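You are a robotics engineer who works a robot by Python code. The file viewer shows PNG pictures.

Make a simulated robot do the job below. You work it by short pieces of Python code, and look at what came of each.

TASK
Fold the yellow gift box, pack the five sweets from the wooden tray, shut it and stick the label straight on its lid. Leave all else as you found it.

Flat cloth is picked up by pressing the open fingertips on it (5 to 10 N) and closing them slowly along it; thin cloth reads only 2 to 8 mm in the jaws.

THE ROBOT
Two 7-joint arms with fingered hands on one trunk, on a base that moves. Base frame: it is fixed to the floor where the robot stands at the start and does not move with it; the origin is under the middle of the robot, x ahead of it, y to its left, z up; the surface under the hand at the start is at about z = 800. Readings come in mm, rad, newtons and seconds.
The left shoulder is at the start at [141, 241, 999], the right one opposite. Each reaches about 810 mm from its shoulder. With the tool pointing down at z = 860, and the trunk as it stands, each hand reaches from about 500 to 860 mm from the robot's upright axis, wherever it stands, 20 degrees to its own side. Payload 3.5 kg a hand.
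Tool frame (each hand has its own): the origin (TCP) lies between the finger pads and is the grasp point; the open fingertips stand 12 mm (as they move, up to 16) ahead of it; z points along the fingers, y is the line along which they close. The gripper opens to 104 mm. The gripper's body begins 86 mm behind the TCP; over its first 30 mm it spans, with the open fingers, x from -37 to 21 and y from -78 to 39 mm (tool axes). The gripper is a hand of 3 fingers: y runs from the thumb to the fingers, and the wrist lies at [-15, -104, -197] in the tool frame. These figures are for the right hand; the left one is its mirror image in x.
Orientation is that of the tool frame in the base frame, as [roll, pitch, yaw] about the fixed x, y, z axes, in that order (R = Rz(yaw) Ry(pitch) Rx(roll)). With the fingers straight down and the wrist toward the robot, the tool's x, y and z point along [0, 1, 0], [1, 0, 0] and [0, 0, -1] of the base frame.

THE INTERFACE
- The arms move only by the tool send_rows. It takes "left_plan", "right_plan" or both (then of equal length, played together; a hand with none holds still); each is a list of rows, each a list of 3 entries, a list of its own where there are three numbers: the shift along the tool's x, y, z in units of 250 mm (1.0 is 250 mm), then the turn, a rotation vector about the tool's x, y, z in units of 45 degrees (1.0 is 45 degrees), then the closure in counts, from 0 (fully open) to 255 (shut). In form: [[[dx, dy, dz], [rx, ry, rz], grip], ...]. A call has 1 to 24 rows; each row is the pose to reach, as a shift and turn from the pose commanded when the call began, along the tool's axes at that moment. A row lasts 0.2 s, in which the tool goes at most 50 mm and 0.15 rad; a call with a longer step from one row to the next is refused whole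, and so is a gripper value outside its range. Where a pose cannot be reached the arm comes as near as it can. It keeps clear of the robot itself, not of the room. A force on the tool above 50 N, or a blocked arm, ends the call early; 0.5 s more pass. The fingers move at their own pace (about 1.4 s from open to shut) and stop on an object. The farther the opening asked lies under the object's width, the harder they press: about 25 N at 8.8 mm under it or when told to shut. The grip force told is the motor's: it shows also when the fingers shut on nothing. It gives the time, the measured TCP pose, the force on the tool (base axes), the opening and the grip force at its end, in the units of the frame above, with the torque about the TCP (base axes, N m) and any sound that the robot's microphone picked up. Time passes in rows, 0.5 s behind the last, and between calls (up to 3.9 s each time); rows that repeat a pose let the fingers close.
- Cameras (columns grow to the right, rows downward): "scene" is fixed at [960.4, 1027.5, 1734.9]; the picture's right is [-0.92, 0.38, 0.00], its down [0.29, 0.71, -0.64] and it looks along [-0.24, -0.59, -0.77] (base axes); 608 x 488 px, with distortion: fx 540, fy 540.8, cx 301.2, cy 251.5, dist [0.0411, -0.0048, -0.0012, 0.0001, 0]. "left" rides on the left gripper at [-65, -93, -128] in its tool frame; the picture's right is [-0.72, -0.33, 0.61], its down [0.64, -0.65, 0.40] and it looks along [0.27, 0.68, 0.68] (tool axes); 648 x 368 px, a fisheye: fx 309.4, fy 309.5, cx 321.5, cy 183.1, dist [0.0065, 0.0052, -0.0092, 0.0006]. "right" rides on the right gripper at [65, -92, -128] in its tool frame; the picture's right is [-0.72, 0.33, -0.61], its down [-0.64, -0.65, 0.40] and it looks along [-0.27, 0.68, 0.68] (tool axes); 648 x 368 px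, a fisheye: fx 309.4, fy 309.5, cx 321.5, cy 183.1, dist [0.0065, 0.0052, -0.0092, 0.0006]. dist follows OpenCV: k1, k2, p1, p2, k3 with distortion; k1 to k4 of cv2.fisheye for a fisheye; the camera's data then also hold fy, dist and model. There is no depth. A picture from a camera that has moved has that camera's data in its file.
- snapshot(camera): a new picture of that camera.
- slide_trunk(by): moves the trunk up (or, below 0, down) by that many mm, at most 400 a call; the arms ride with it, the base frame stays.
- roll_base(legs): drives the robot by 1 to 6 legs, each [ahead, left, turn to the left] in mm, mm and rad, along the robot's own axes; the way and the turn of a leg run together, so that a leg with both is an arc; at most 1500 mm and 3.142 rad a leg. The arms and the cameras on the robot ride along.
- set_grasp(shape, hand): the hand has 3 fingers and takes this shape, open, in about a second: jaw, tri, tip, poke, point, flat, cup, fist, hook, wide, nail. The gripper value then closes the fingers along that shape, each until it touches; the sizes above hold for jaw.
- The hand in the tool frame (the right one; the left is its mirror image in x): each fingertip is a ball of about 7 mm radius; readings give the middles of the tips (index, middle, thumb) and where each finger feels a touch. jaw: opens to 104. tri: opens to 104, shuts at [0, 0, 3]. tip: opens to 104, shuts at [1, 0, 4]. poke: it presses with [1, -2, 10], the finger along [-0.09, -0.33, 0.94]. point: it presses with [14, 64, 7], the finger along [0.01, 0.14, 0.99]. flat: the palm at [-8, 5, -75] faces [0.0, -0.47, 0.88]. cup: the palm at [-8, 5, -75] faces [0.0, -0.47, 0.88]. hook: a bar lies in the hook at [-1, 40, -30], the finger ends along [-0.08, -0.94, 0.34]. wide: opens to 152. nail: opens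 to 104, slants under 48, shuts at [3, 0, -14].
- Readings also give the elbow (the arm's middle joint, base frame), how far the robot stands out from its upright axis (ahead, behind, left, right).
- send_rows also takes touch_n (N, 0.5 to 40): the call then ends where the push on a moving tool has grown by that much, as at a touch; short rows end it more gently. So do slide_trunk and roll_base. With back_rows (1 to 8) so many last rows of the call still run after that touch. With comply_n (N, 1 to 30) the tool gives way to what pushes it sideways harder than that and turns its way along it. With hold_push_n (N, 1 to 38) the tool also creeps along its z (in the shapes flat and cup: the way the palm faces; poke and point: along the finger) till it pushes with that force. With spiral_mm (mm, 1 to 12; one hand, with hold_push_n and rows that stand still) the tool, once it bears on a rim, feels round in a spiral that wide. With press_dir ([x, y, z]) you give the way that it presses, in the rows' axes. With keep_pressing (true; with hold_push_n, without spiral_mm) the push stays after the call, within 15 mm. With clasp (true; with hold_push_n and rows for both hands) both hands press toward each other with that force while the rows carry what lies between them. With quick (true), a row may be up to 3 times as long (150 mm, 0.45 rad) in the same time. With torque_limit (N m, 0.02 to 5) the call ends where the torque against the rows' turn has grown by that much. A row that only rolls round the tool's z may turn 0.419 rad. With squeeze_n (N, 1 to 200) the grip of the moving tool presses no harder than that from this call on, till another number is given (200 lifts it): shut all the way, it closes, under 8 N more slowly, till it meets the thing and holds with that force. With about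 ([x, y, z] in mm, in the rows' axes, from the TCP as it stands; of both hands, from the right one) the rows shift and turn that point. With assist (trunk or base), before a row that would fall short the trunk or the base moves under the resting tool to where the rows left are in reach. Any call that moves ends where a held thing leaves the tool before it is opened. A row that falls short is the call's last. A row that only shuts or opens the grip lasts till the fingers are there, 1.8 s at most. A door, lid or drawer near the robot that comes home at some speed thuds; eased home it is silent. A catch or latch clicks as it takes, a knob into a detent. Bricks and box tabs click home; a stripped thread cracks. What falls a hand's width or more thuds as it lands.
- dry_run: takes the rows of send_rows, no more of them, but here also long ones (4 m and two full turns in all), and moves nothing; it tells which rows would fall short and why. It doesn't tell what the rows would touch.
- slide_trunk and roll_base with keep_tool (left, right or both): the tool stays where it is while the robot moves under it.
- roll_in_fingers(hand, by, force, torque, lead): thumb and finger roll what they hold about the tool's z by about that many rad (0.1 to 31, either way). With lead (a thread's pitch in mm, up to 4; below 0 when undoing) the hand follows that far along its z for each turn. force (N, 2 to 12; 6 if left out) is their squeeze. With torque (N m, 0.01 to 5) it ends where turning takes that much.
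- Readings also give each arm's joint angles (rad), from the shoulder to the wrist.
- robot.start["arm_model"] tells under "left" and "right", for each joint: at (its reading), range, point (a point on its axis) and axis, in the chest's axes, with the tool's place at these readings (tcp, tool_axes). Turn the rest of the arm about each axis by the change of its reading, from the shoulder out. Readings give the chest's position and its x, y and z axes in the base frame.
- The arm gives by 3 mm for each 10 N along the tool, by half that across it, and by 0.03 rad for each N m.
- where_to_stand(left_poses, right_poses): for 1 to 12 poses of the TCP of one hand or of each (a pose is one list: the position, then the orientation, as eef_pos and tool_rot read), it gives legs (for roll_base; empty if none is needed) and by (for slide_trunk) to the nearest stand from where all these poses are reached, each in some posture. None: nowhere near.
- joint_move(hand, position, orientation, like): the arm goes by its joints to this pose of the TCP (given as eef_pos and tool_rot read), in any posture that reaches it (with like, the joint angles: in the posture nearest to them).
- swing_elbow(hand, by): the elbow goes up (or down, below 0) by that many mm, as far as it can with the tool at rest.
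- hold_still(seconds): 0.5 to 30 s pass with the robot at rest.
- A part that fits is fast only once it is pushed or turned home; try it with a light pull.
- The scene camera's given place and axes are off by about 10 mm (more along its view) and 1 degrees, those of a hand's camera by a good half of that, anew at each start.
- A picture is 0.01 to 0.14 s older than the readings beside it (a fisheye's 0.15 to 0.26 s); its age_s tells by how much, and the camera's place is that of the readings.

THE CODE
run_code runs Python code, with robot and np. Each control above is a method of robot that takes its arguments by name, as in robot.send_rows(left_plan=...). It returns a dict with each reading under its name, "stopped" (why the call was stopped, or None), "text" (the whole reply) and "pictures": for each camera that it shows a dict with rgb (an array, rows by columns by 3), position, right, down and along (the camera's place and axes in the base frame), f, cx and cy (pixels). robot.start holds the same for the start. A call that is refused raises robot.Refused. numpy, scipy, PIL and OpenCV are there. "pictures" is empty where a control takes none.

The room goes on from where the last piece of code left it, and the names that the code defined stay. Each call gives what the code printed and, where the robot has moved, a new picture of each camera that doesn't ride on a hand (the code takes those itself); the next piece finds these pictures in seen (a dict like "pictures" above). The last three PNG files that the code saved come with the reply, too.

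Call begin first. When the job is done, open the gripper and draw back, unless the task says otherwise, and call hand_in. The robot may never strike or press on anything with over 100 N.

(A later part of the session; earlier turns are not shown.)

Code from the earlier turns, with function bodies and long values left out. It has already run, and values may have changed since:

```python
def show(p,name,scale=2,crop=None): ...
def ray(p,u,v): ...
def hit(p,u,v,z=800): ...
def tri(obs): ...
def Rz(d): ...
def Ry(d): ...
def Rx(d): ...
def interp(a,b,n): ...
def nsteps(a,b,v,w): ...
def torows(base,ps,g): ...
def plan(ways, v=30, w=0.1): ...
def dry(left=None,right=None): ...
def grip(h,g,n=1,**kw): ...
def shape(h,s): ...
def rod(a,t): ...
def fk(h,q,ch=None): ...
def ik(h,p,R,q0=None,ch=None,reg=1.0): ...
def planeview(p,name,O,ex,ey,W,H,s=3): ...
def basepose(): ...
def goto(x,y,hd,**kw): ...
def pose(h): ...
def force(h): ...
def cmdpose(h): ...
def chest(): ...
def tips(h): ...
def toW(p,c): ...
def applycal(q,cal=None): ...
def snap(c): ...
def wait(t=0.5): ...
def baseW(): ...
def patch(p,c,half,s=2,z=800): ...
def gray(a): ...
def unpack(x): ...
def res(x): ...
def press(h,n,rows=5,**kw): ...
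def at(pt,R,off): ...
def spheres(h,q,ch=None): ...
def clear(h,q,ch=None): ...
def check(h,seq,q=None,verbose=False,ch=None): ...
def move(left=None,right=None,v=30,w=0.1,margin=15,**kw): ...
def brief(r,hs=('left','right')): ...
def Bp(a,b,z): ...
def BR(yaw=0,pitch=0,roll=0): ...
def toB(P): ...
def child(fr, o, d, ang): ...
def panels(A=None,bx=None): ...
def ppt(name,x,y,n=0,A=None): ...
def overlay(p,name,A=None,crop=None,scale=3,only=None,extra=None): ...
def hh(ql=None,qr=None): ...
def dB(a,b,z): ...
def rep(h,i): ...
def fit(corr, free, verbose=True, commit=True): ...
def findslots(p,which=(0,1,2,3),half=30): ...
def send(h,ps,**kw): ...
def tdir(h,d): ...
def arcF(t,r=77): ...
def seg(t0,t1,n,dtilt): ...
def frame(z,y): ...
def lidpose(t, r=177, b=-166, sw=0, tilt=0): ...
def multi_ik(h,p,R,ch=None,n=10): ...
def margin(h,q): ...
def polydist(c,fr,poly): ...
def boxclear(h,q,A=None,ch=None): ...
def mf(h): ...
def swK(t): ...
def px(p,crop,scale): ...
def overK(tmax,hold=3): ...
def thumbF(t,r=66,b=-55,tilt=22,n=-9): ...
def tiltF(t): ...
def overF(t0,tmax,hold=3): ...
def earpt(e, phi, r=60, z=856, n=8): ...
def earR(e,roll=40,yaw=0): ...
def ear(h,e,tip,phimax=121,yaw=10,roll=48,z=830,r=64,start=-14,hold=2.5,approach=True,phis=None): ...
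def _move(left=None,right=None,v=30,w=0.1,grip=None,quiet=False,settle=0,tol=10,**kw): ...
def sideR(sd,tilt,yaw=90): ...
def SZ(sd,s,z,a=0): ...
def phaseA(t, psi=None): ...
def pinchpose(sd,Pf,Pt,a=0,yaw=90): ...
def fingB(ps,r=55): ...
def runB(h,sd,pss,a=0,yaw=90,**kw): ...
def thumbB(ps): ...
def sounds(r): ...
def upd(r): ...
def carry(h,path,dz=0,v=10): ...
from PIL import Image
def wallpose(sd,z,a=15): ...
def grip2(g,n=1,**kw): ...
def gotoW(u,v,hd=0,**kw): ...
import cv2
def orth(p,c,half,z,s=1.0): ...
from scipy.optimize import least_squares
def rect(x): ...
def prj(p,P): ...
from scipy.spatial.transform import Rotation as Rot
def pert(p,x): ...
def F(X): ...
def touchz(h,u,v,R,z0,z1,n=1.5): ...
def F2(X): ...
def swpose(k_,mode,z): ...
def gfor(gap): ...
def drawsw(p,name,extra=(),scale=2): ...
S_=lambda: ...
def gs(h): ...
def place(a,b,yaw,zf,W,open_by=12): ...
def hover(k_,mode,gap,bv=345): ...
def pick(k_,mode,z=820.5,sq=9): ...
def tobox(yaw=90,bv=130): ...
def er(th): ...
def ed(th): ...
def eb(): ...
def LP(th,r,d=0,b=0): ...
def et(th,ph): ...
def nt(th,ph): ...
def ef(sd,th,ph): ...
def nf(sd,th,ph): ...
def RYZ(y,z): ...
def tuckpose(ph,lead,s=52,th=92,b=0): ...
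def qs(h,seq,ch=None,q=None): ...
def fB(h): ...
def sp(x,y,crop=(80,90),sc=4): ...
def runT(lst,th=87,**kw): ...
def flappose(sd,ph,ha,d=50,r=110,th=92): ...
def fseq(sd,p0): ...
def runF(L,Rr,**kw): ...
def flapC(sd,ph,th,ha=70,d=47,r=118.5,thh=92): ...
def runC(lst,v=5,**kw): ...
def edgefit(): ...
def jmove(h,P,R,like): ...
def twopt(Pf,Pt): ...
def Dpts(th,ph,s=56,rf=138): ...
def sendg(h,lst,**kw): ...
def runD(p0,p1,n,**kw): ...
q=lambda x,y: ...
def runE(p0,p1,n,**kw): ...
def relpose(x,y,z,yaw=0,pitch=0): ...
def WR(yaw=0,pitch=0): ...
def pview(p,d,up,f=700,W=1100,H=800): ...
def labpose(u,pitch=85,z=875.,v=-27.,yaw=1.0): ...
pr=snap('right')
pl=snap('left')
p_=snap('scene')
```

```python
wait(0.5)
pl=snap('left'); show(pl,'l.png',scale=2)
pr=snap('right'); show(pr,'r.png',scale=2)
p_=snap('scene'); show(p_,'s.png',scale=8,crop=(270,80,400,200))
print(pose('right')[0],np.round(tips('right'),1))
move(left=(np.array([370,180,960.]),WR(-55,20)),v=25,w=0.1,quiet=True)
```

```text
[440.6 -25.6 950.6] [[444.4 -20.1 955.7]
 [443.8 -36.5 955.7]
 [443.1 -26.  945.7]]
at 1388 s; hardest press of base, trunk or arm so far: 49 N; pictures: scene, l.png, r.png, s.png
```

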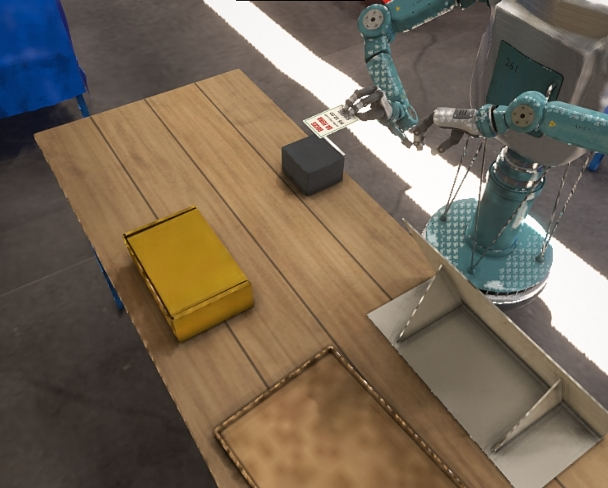

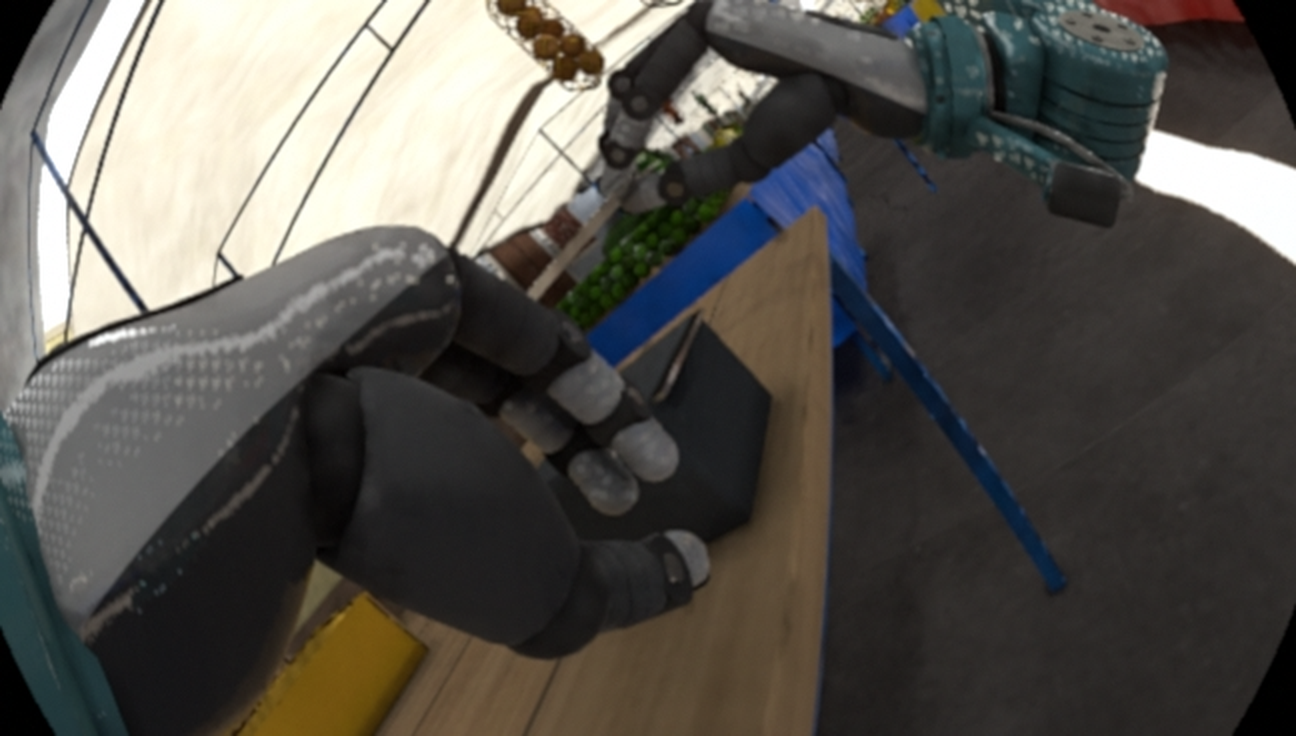

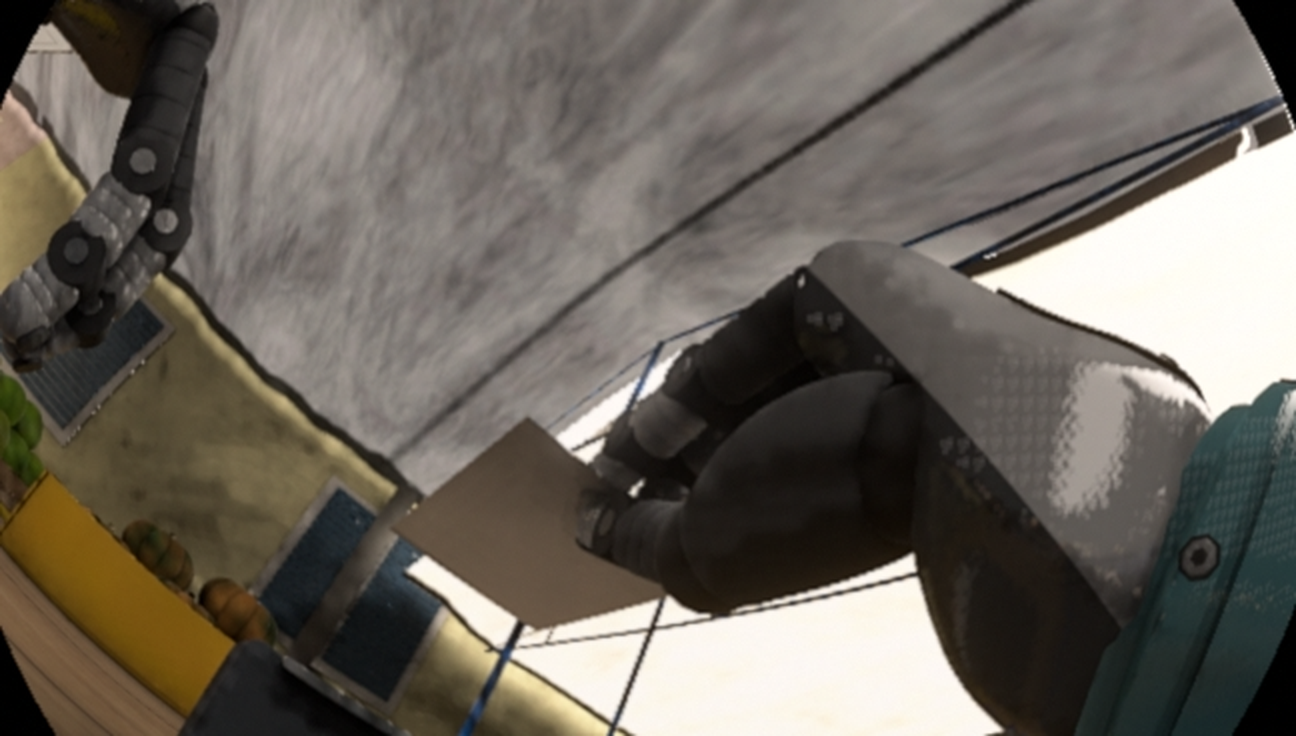

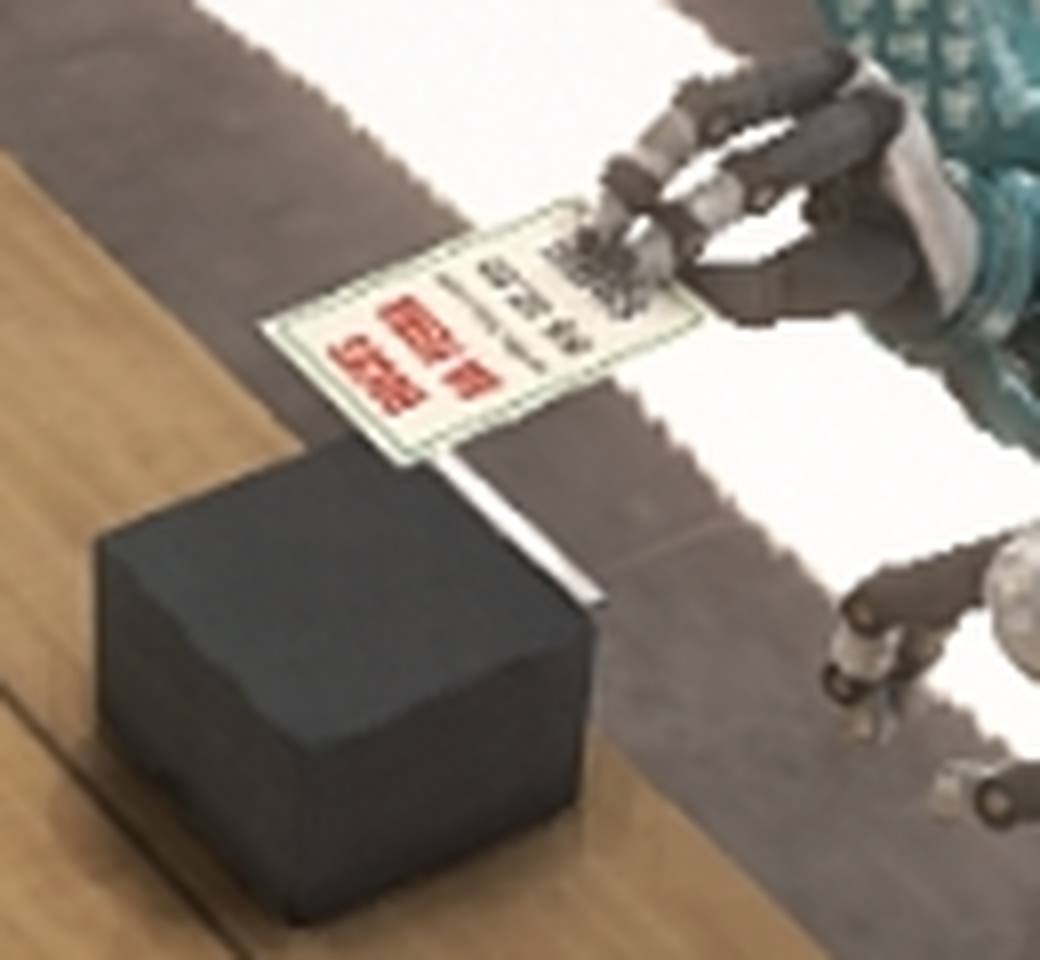

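```python
def fitlabel(p,pts,h='right',x0=None):
    P,R=pose(h)
    def corners(x):
        Rl=Rot.from_rotvec(np.radians(x[3:6])).as_matrix()
        return np.array([x[:3]+Rl@np.array(c) for c in [(38,0,-10),(38,0,105),(-38,0,105),(-38,0,-10)]])
    def f(x):
        q=prj(p,corners(x)@R.T+P); o=[]
        for i,t in pts: o+=list(q[i]-((np.array(t)+.5)/2-.5))
        return o+[x[1]/0.5]
    s=least_squares(f,np.zeros(6) if x0 is None else x0); print(s.x.round(1),np.round(s.fun,1)); return s.x,corners(s.x)
move(right=relpose(540,-200,1020,10,50),left=relpose(520,200,1040,-30),v=20,w=0.08,quiet=True); wait(0.5)
pr=snap('right'); show(pr,'r0.png',scale=2)
for wp in [(-100,-200,0),(-30,-500,10),(350,-900,50),(780,-1000,90),(1200,-960,120),(1430,-740,148),(1520,-400,175),(1600,60,180)]:
    r=gotoW(*wp)
    if r['stopped']: break
print(baseW(),[toB(pose(h)[0]).round() for h in ['left','right']]); wait(0.5)
pr=snap('right'); show(pr,'r.png',scale=2)
pl=snap('left'); overlay(pl,'l.png',scale=2,only=['LID','F','SL','SR'])
```

```text
[-60.5, -218.0, 0.175] None
[56.8, -498.7, 0.347] None
[514.3, -830.6, 1.052] None
[953.4, -839.9, 1.75] None
[1359.4, -731.0, 2.27] None
[1542.4, -468.3, 2.757] None
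[1564.8, -132.9, -3.04] None
[1560.8, 347.3, -2.971] None
[1597.6   65.4 -180.4] [array([-133.,  263., 1041.]), array([-111., -136., 1019.])]
at 1422 s; hardest press of base, trunk or arm so far: 49 N; pictures: scene, r0.png, r.png, l.png
```

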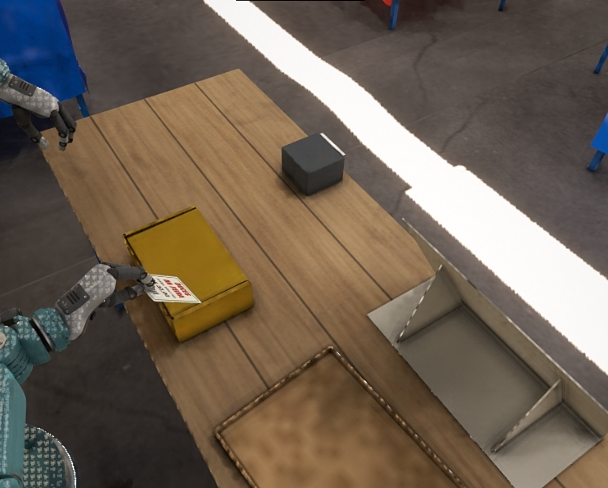

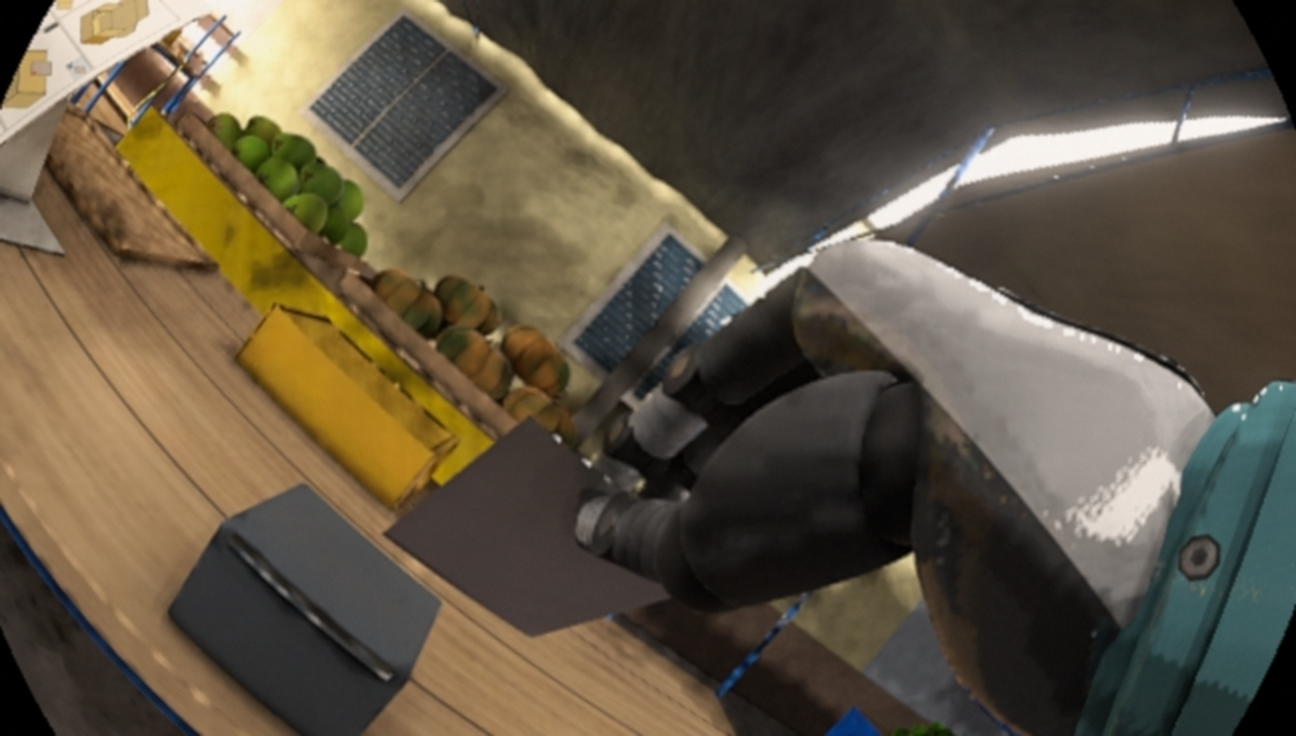

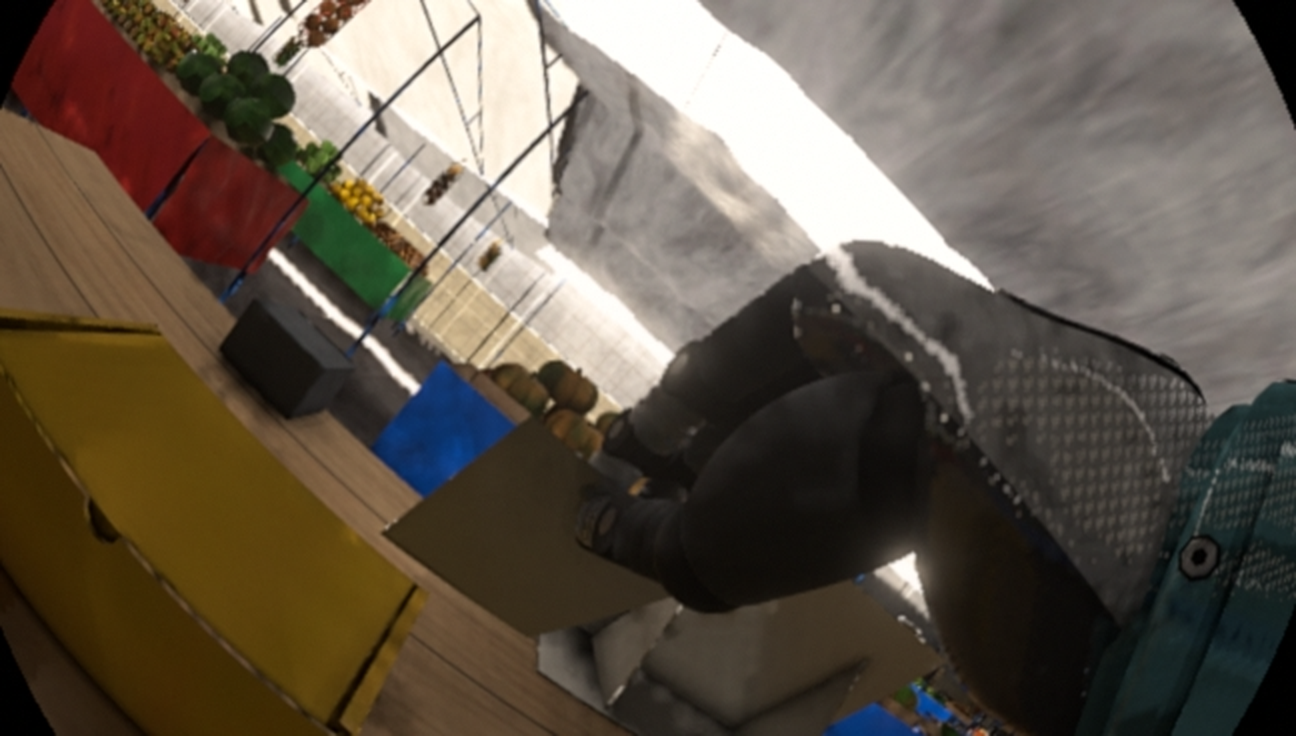

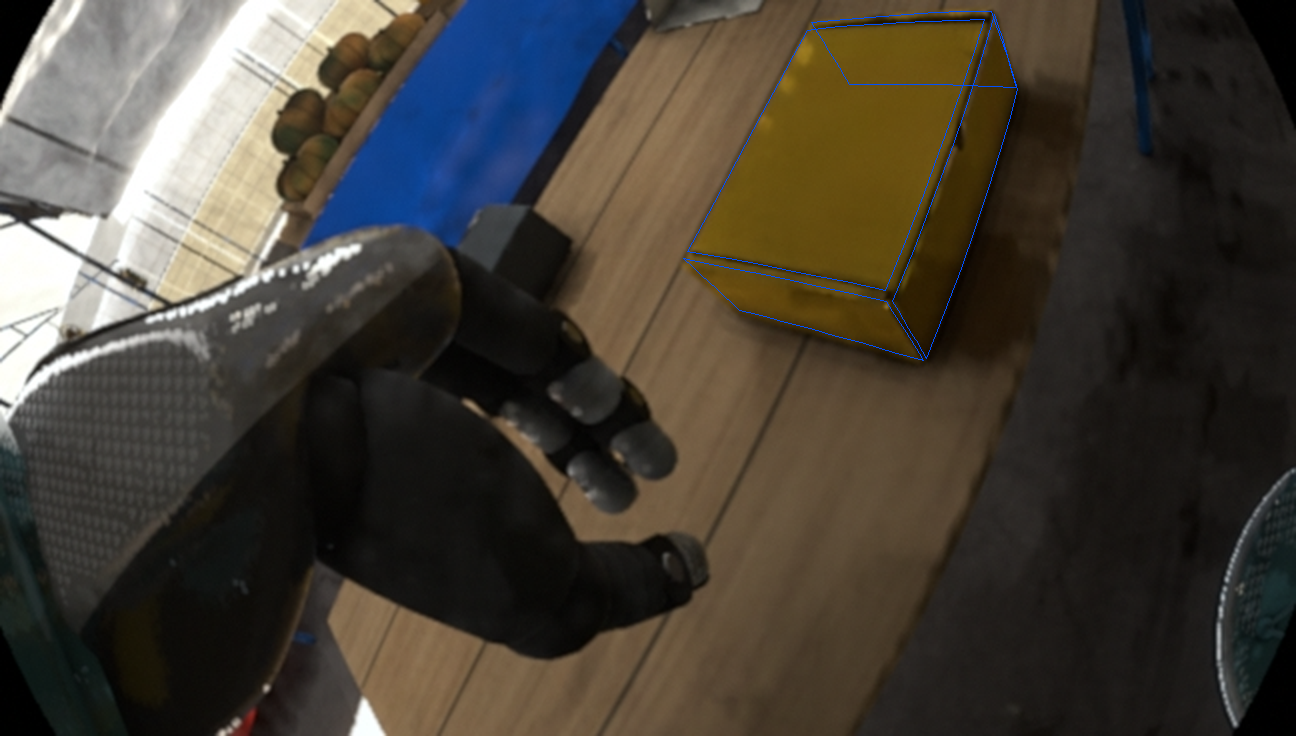

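```python
xl,CL=fitlabel(pr,[(0,(531,417)),(1,(382,535)),(2,(532,637))]); print(CL.round(1))
LIDZ=879.0; TB=-20.; TA=1.0
def labelhand(slope,dz=0,da=0,db=0,dyaw=0,CLx=None):
    C=CL if CLx is None else CLx
    far=(C[1]+C[2])/2; near=(C[0]+C[3])/2; zl=(far-near)/np.linalg.norm(far-near); xl_=C[1]-C[2]; xl_/=np.linalg.norm(xl_)
    Rl=np.stack([xl_,np.cross(zl,xl_),zl],1)      # label axes in tool
    Rw=BR(dyaw,90-slope)                          # label axes in W
    R=Rw@Rl.T; return Bp(TA+57.5+da,TB+db,LIDZ+dz)-R@far,R
P,R=labelhand(25,25); print(toB(P),np.degrees(np.arcsin(R[2,1])))
move(right=labelhand(30,70,-20),v=20,w=0.08,quiet=True)
move(right=labelhand(25,22),v=10,w=0.06,quiet=True)
move(left=(Bp(40,90,960),BR(-70,0)),v=30,w=0.12,quiet=True); wait(0.7)
pr=snap('right'); overlay(pr,'r.png',scale=2,only=['LID','F','SL','SR'])
pl=snap('left'); overlay(pl,'l.png',scale=2,only=['LID','F','SL','SR'])
p_=snap('scene'); overlay(p_,'s.png',crop=(100,190,280,350),scale=6,only=['LID','F','SL','SR'])
```

```text
[-3.5 -0.   2.7  5.6 -0.  -0.4] [ 0.  -0.1  0.1  0.1 -0.1 -0.1 -0. ]
[[ 34.5   0.7  -7.3]
 [ 34.5 -10.5 107.2]
 [-41.5 -10.  107.2]
 [-41.5   1.2  -7.3]]
[-39.2 -16.5 949.3] 70.57768889951667
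Traceback (most recent call last):
  File "code170", line 12, in <module>
    move(left=(Bp(40,90,960),BR(-70,0)),v=30,w=0.12,quiet=True); wait(0.7)
    ~~~~^^^^^^^^^^^^^^^^^^^^^^^^^^^^^^^^^^^^^^^^^^^^^^^^^^^^^^^
  File "code23", line 32, in move
    return _move(left=left,right=right,v=v,w=w,**kw)
  File "code64", line 12, in _move
    if 'every row is in reach' not in d['text']: raise RuntimeError('dry: '+d['text'])
                                                 ^^^^^^^^^^^^^^^^^^^^^^^^^^^^^^^^^^^^^
RuntimeError: dry: left hand would fall short: row 9 (row 9: the arm is stretched; short by 6.0 mm and 0.017 rad; the last pose is in reach with the trunk moved by -50.0 mm; with assist the robot looks for a place from which the rows are in reach)
left fingertips at the last pose, as now bent (base frame): [[884.0, 208.0, 956.0], [870.0, 200.0, 955.0], [895.0, 179.0, 956.0]]
at 1426 s; hardest press of base, trunk or arm so far: 49 N; pictures: scene
```

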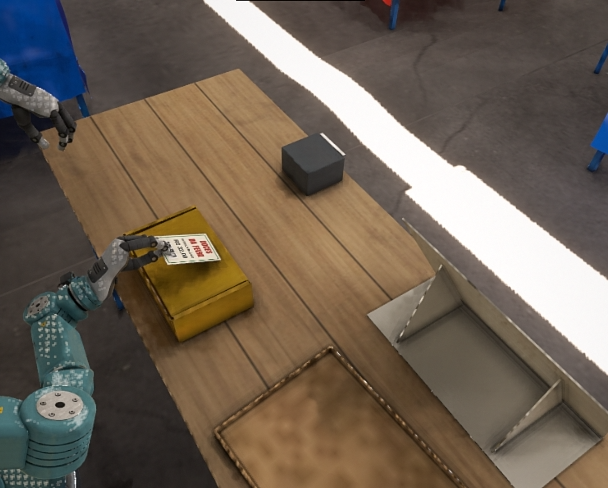

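```python
move(right=labelhand(25,45),left=(Bp(-150,380,1030),BR(-35)),v=25,w=0.08,quiet=True)
gotoW(1540,70,155,keep_tool='right')
print([toB(pose(h)[0]).round() for h in ['left','right']],S_()['right_joint angles'])
move(right=labelhand(25,22),v=10,w=0.06,quiet=True)
grip('left',235,1)
move(left=(Bp(50,90,950),BR(-75,0)),v=30,w=0.12,quiet=True); wait(0.7)
pr=snap('right'); overlay(pr,'r.png',scale=2,only=['LID','F','SL','SR'])
pl=snap('left'); overlay(pl,'l.png',scale=2,only=['LID','F','SL','SR'])
p_=snap('scene'); overlay(p_,'s.png',crop=(100,190,280,350),scale=6,only=['LID','F','SL','SR'])
```

```text
[1502.0, 339.6, 2.889] None
[array([  -2.,  140., 1029.]), array([-36., -16., 969.])] [1.4, -0.012, -1.826, 1.684, -0.752, -1.431, 1.82]
at 1438 s; hardest press of base, trunk or arm so far: 49 N; pictures: scene, r.png, l.png, s.png
```

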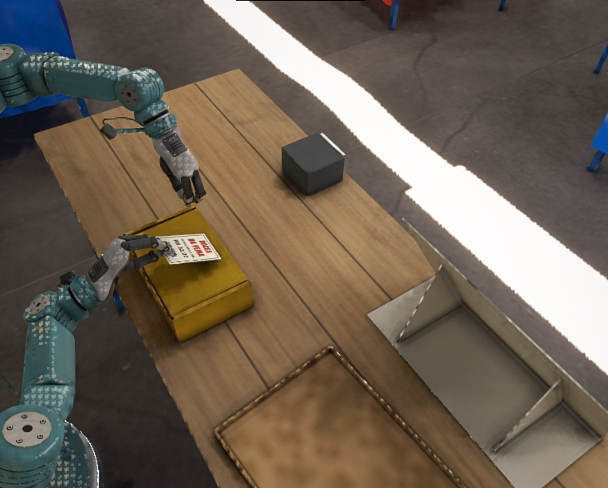

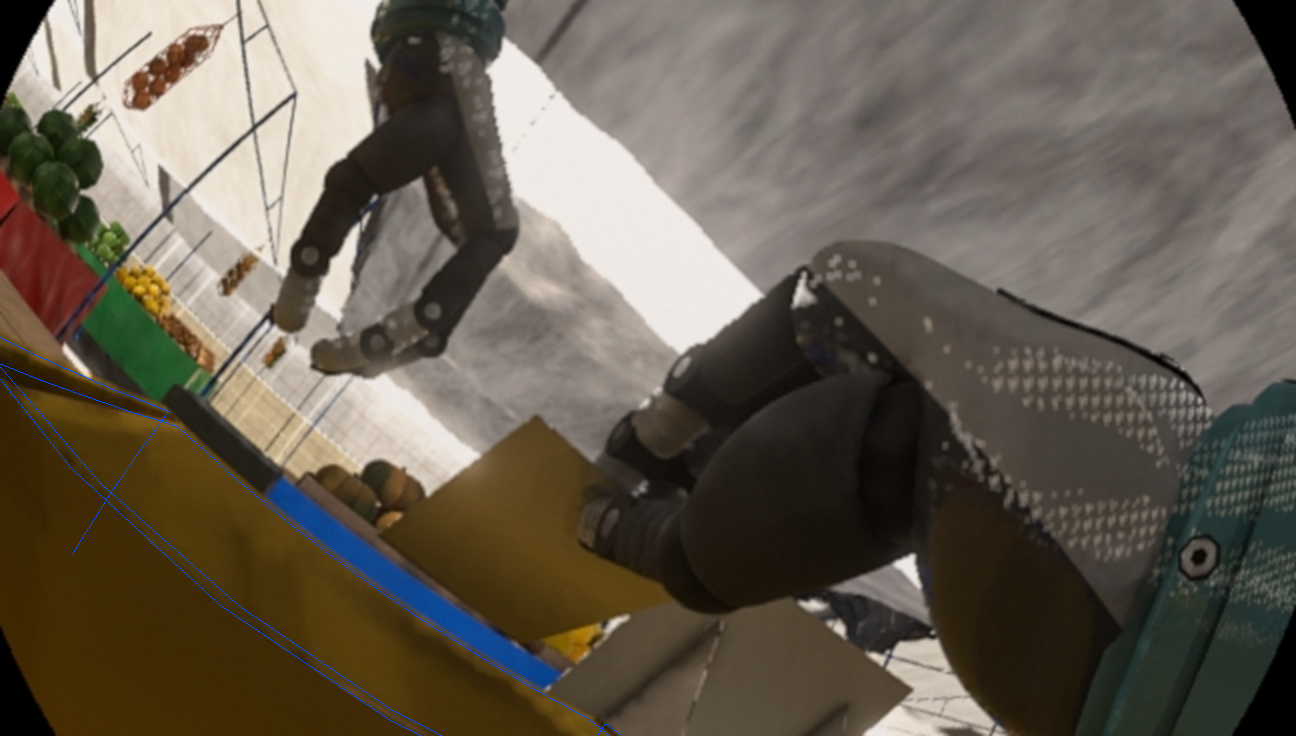

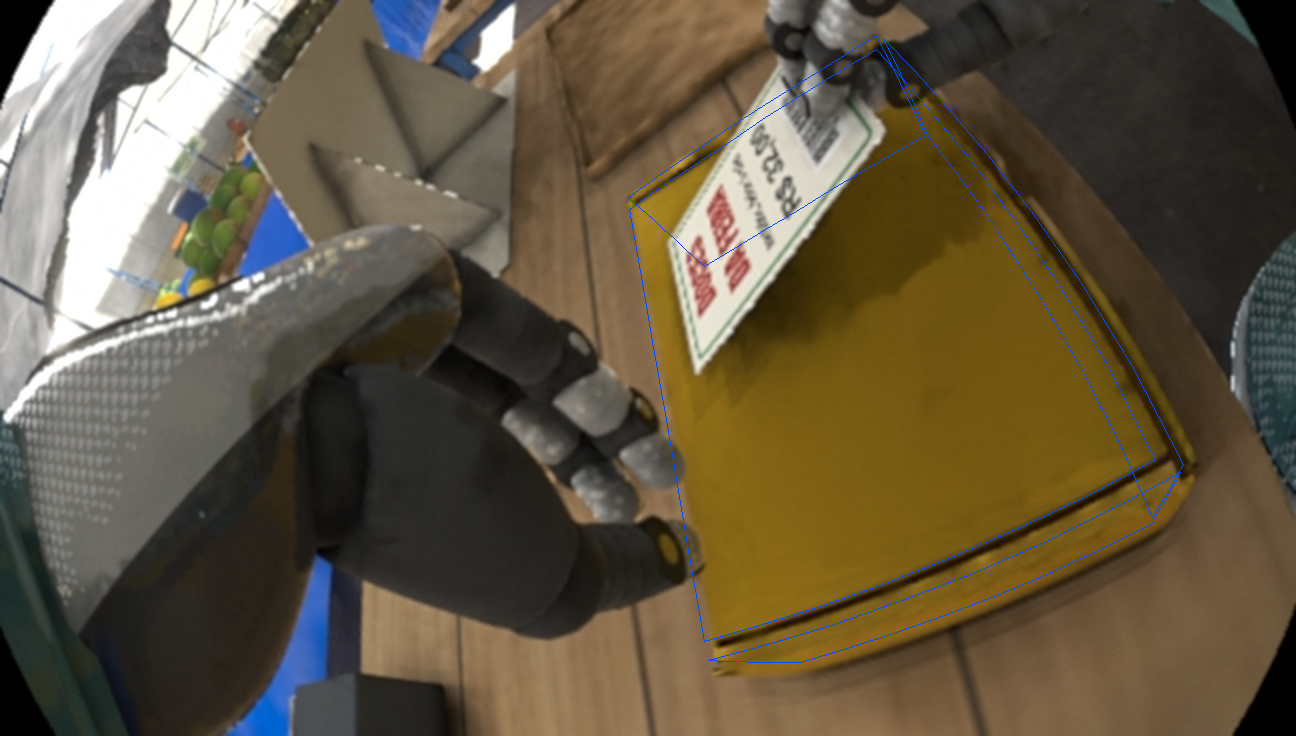

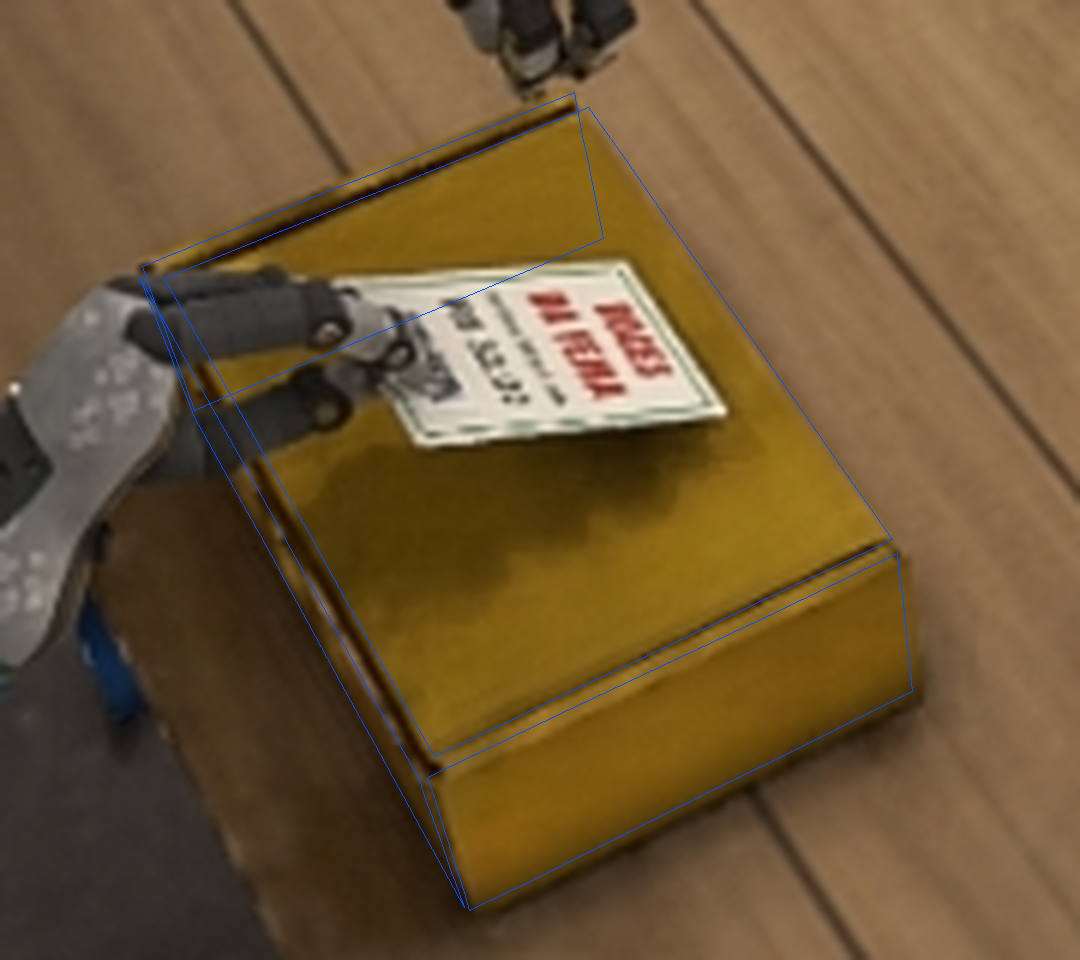

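```python
def relfit(obsL,obsS,pl,p_,crop,sc,prior):
    # obs: dict name->px ; lid corners RL,RR,FR,FL ; label corners l0..l3
    def model(x):
        c,s_=np.cos(np.radians(x[2])),np.sin(np.radians(x[2]))
        Rb=np.array([[c,-s_,0],[s_,c,0],[0,0,1]]); o={}
        for n,(a,b) in {'RL':(x[3],x[4]),'RR':(x[3],-x[4]),'FR':(-x[3],-x[4]),'FL':(-x[3],x[4])}.items(): o[n]=Bp(*(Rb@np.array([a,b,0])+[x[0],x[1],LIDZ]))
        Rl=Rot.from_euler('zyx',x[8:11][::-1][::-1],degrees=True).as_matrix() if False else (Rot.from_euler('z',x[8],degrees=True)*Rot.from_euler('y',x[9],degrees=True)*Rot.from_euler('x',x[10],degrees=True)).as_matrix()
        for n,(a,b) in {'l0':(-115,38),'l1':(0,38),'l2':(0,-38),'l3':(-115,-38)}.items(): o[n]=Bp(*(Rl@np.array([a,b,0])+x[5:8]))
        return o
    def f(x):
        M=model(x); o=[]; a=pert(pl,x[11:17]); b=pert(p_,x[17:23])
        for n,t in obsL.items(): o+=list((prj(a,M[n])[0]-((np.array(t)+.5)/2-.5))/0.6)
        for n,t in obsS.items(): o+=list((prj(b,M[n])[0]-np.array(sp(*t,crop,sc)))/0.5)
        o+=list(x[11:17]/[2,2,2,.7,.7,.7])+list(x[17:23]/[1,1,1,.1,.1,.1])+[(x[3]-81)/2,(x[4]-116.5)/1.5,(x[7]-prior[2])/prior[6],(x[9]-prior[4])/prior[7],x[10]/prior[7]]
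        return o
    s=least_squares(f,[0,0,0,81,116.5,*prior[:6]]+[0]*12); x=s.x
    J=s.jac; Cv=np.linalg.inv(J.T@J); sd=np.sqrt(Cv[8,8]+Cv[2,2]-2*Cv[2,8])
    print('lid centre',x[:2].round(1),'yaw',x[2].round(2),'half',x[3:5].round(1),'| label far mid',x[5:8].round(1),'yaw,slope,roll',x[8:11].round(2),'| rel yaw %.2f +- %.2f'%(x[8]-x[2],sd),'rms',np.sqrt(np.mean(s.fun**2)).round(2),x[11:17].round(1))
    return x
x=relfit({'RR':(633,205),'RL':(716,642),'FL':(1164,458),'l1':(696,376),'l2':(666,240),'l0':(888,129)},{'RL':(578,112),'RR':(884,538),'FR':(440,760),'l1':(627,260),'l2':(728,414),'l3':(420,447)},pl,p_,(100,190),6,[58,-20,901,0,25,0,2,2])
xl,CL2=fitlabel(pr,[(0,(538,414)),(1,(381,536)),(2,(528,640))]); P,R=pose('right'); print([toB(P+R@c).round(1) for c in CL2])
```

```text
lid centre [1.8 1.4] yaw 0.67 half [ 79.1 116.1] | label far mid [ 57.4 -13.6 897.6] yaw,slope,roll [ 2.  26.9  1.8] | rel yaw 1.31 +- 0.34 rms 0.68 [-0.2  1.9  0.4 -0.4  0.1  0.5]
[-3.7  0.1  3.3  6.4  0.8  0.5] [-0.   0.1 -0.3 -0.3  0.3  0.3  0.1]
[array([-47.1,  19.2, 950. ]), array([ 56.2,  21.2, 899.5]), array([ 57. , -54.8, 898.1]), array([-46.3, -56.8, 948.6])]
at 1438 s; hardest press of base, trunk or arm so far: 49 N; pictures: none, as the robot has not moved
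```

```python
CL=CL2
kw=dict(da=0.3,db=-1.8,dyaw=0.4)
move(right=labelhand(27,8,**kw),v=5,w=0.04,quiet=True)
move(right=labelhand(27,2,**kw),v=2,w=0.04,quiet=True); wait(0.7)
P,R=pose('right'); print([toB(P+R@c).round(1) for c in CL])
pl=snap('left'); show(pl,'l.png',scale=2)
pr=snap('right'); show(pr,'r.png',scale=2)
p_=snap('scene'); show(p_,'s.png',crop=(100,190,280,350),scale=6)
```

```text
[array([-42.7,  15.8, 933.5]), array([ 59.6,  16.1, 880.9]), array([ 59.8, -59.9, 880.8]), array([-42.5, -60.2, 933.3])]
at 1440 s; hardest press of base, trunk or arm so far: 49 N; pictures: scene, l.png, r.png, s.png
```

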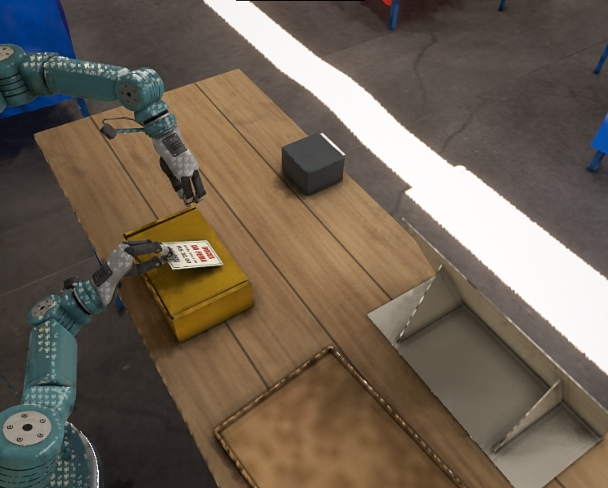

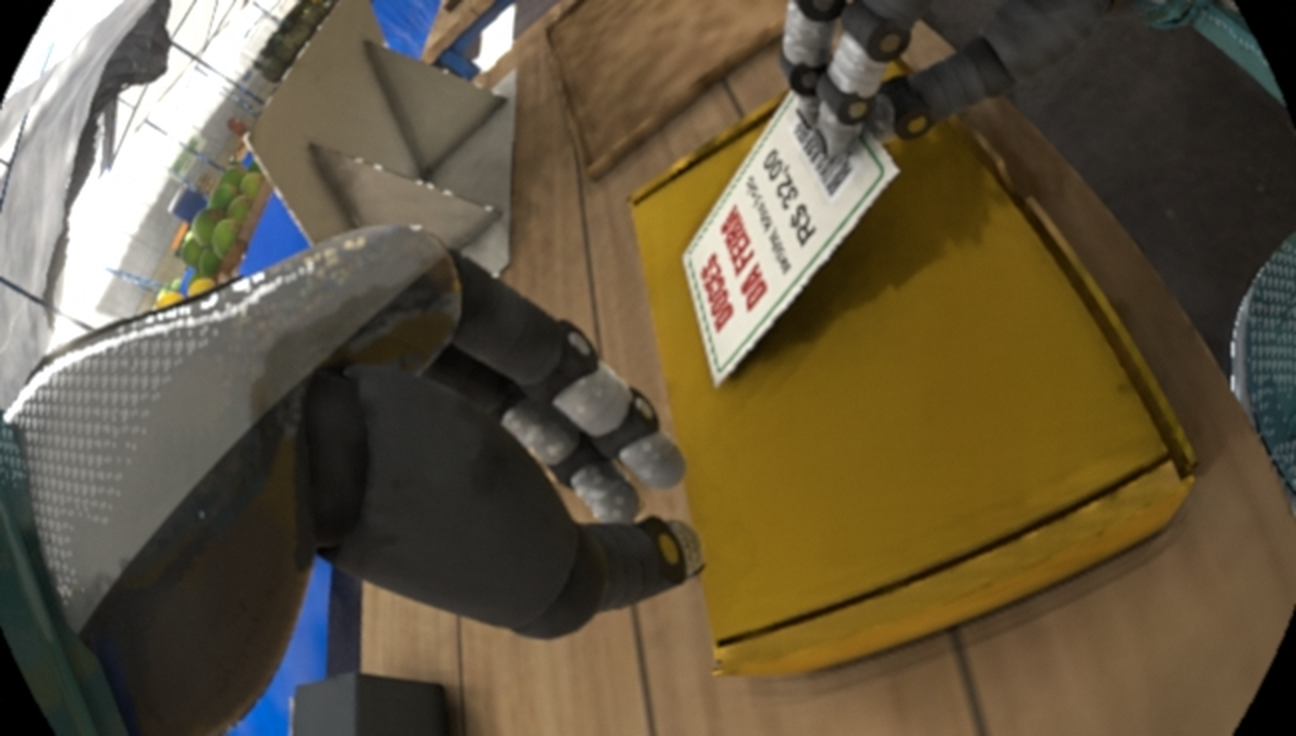

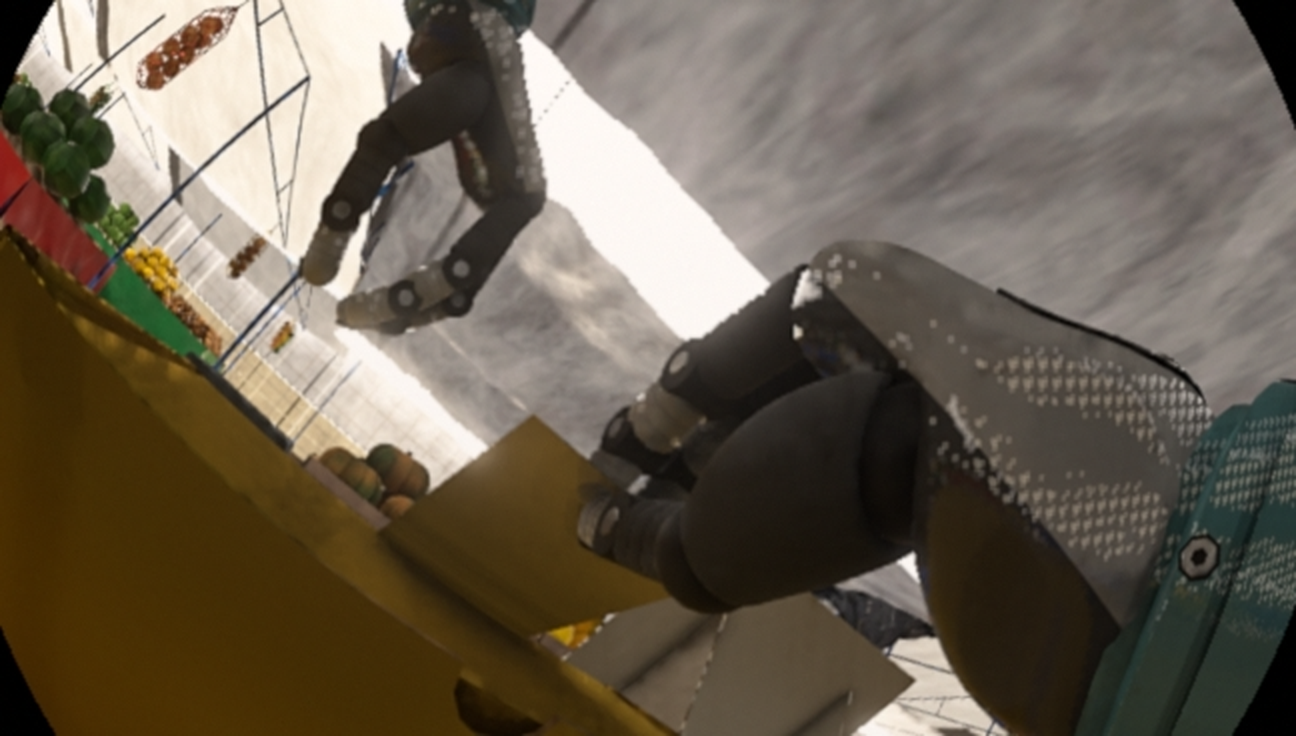

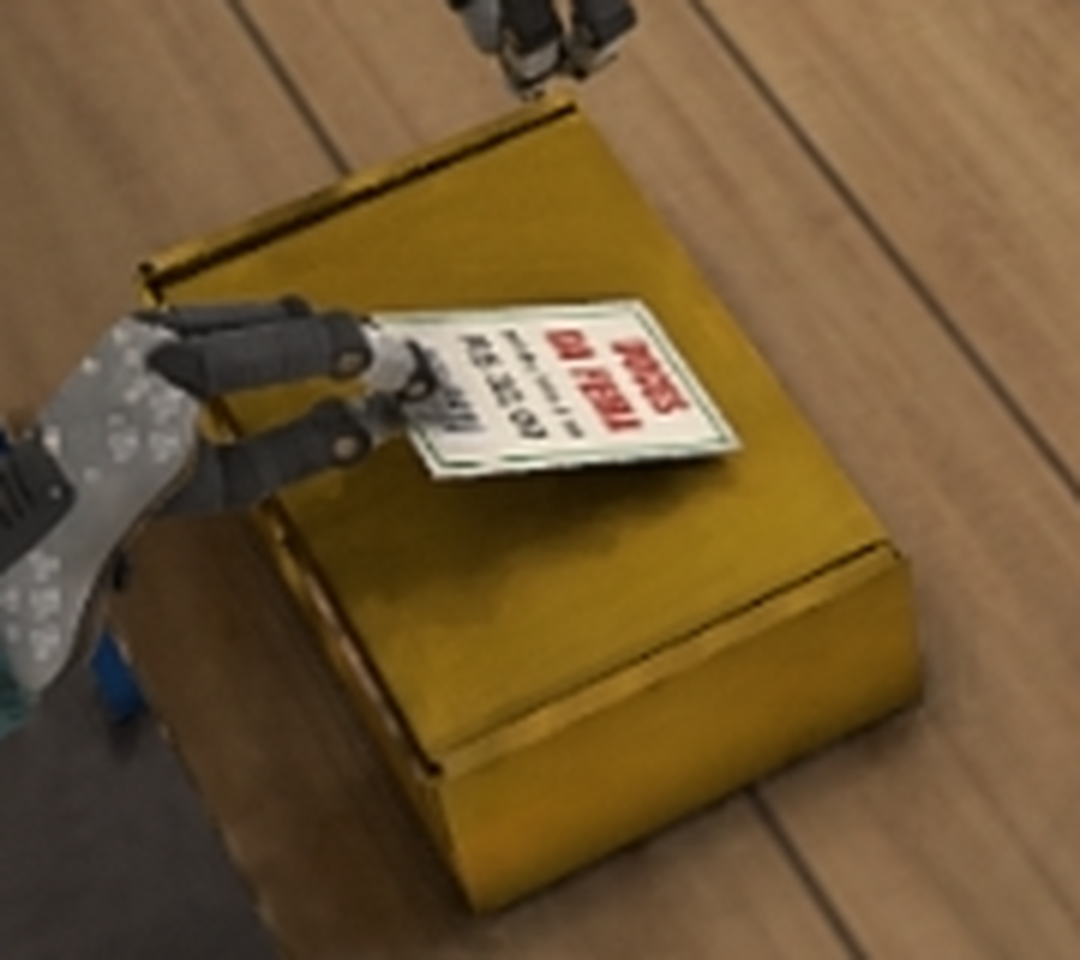

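```python
x=relfit({'RR':(633,205),'RL':(716,642),'FL':(1164,458),'l1':(715,388),'l2':(682,256),'l0':(900,171)},{'RL':(578,112),'RR':(884,538),'FR':(440,760),'l1':(640,298),'l2':(743,449),'l3':(436,479)},pl,p_,(100,190),6,[58,-20,880.5,0,27,0,1,1])
def orthoB(p,name,z,s=4,ar=(-95,95),br=(-135,135)):
    A,B_=np.meshgrid(np.arange(ar[1],ar[0],-1/s),np.arange(br[1],br[0],-1/s),indexing='ij')
    P=Bp(0,0,z)+A[...,None]*dB(1,0,0)+B_[...,None]*dB(0,1,0)
    q=prj(p,P.reshape(-1,3)).reshape(*A.shape,2).astype('f4'); im=cv2.remap(p['rgb'],q[...,0],q[...,1],cv2.INTER_CUBIC)
    if name: Image.fromarray(im).save(name)
    return im
im=orthoB(pl,'o1.png',880); im2=orthoB(p_,'o2.png',880)
```

```text
lid centre [1.6 1.3] yaw 0.73 half [ 79.2 116.4] | label far mid [ 59.3 -16.9 880.2] yaw,slope,roll [ 1.  27.1  0.2] | rel yaw 0.27 +- 0.34 rms 0.51 [-0.2  1.5  0.8 -0.3  0.   0.5]
at 1440 s; hardest press of base, trunk or arm so far: 49 N; pictures: o1.png, o2.png
```

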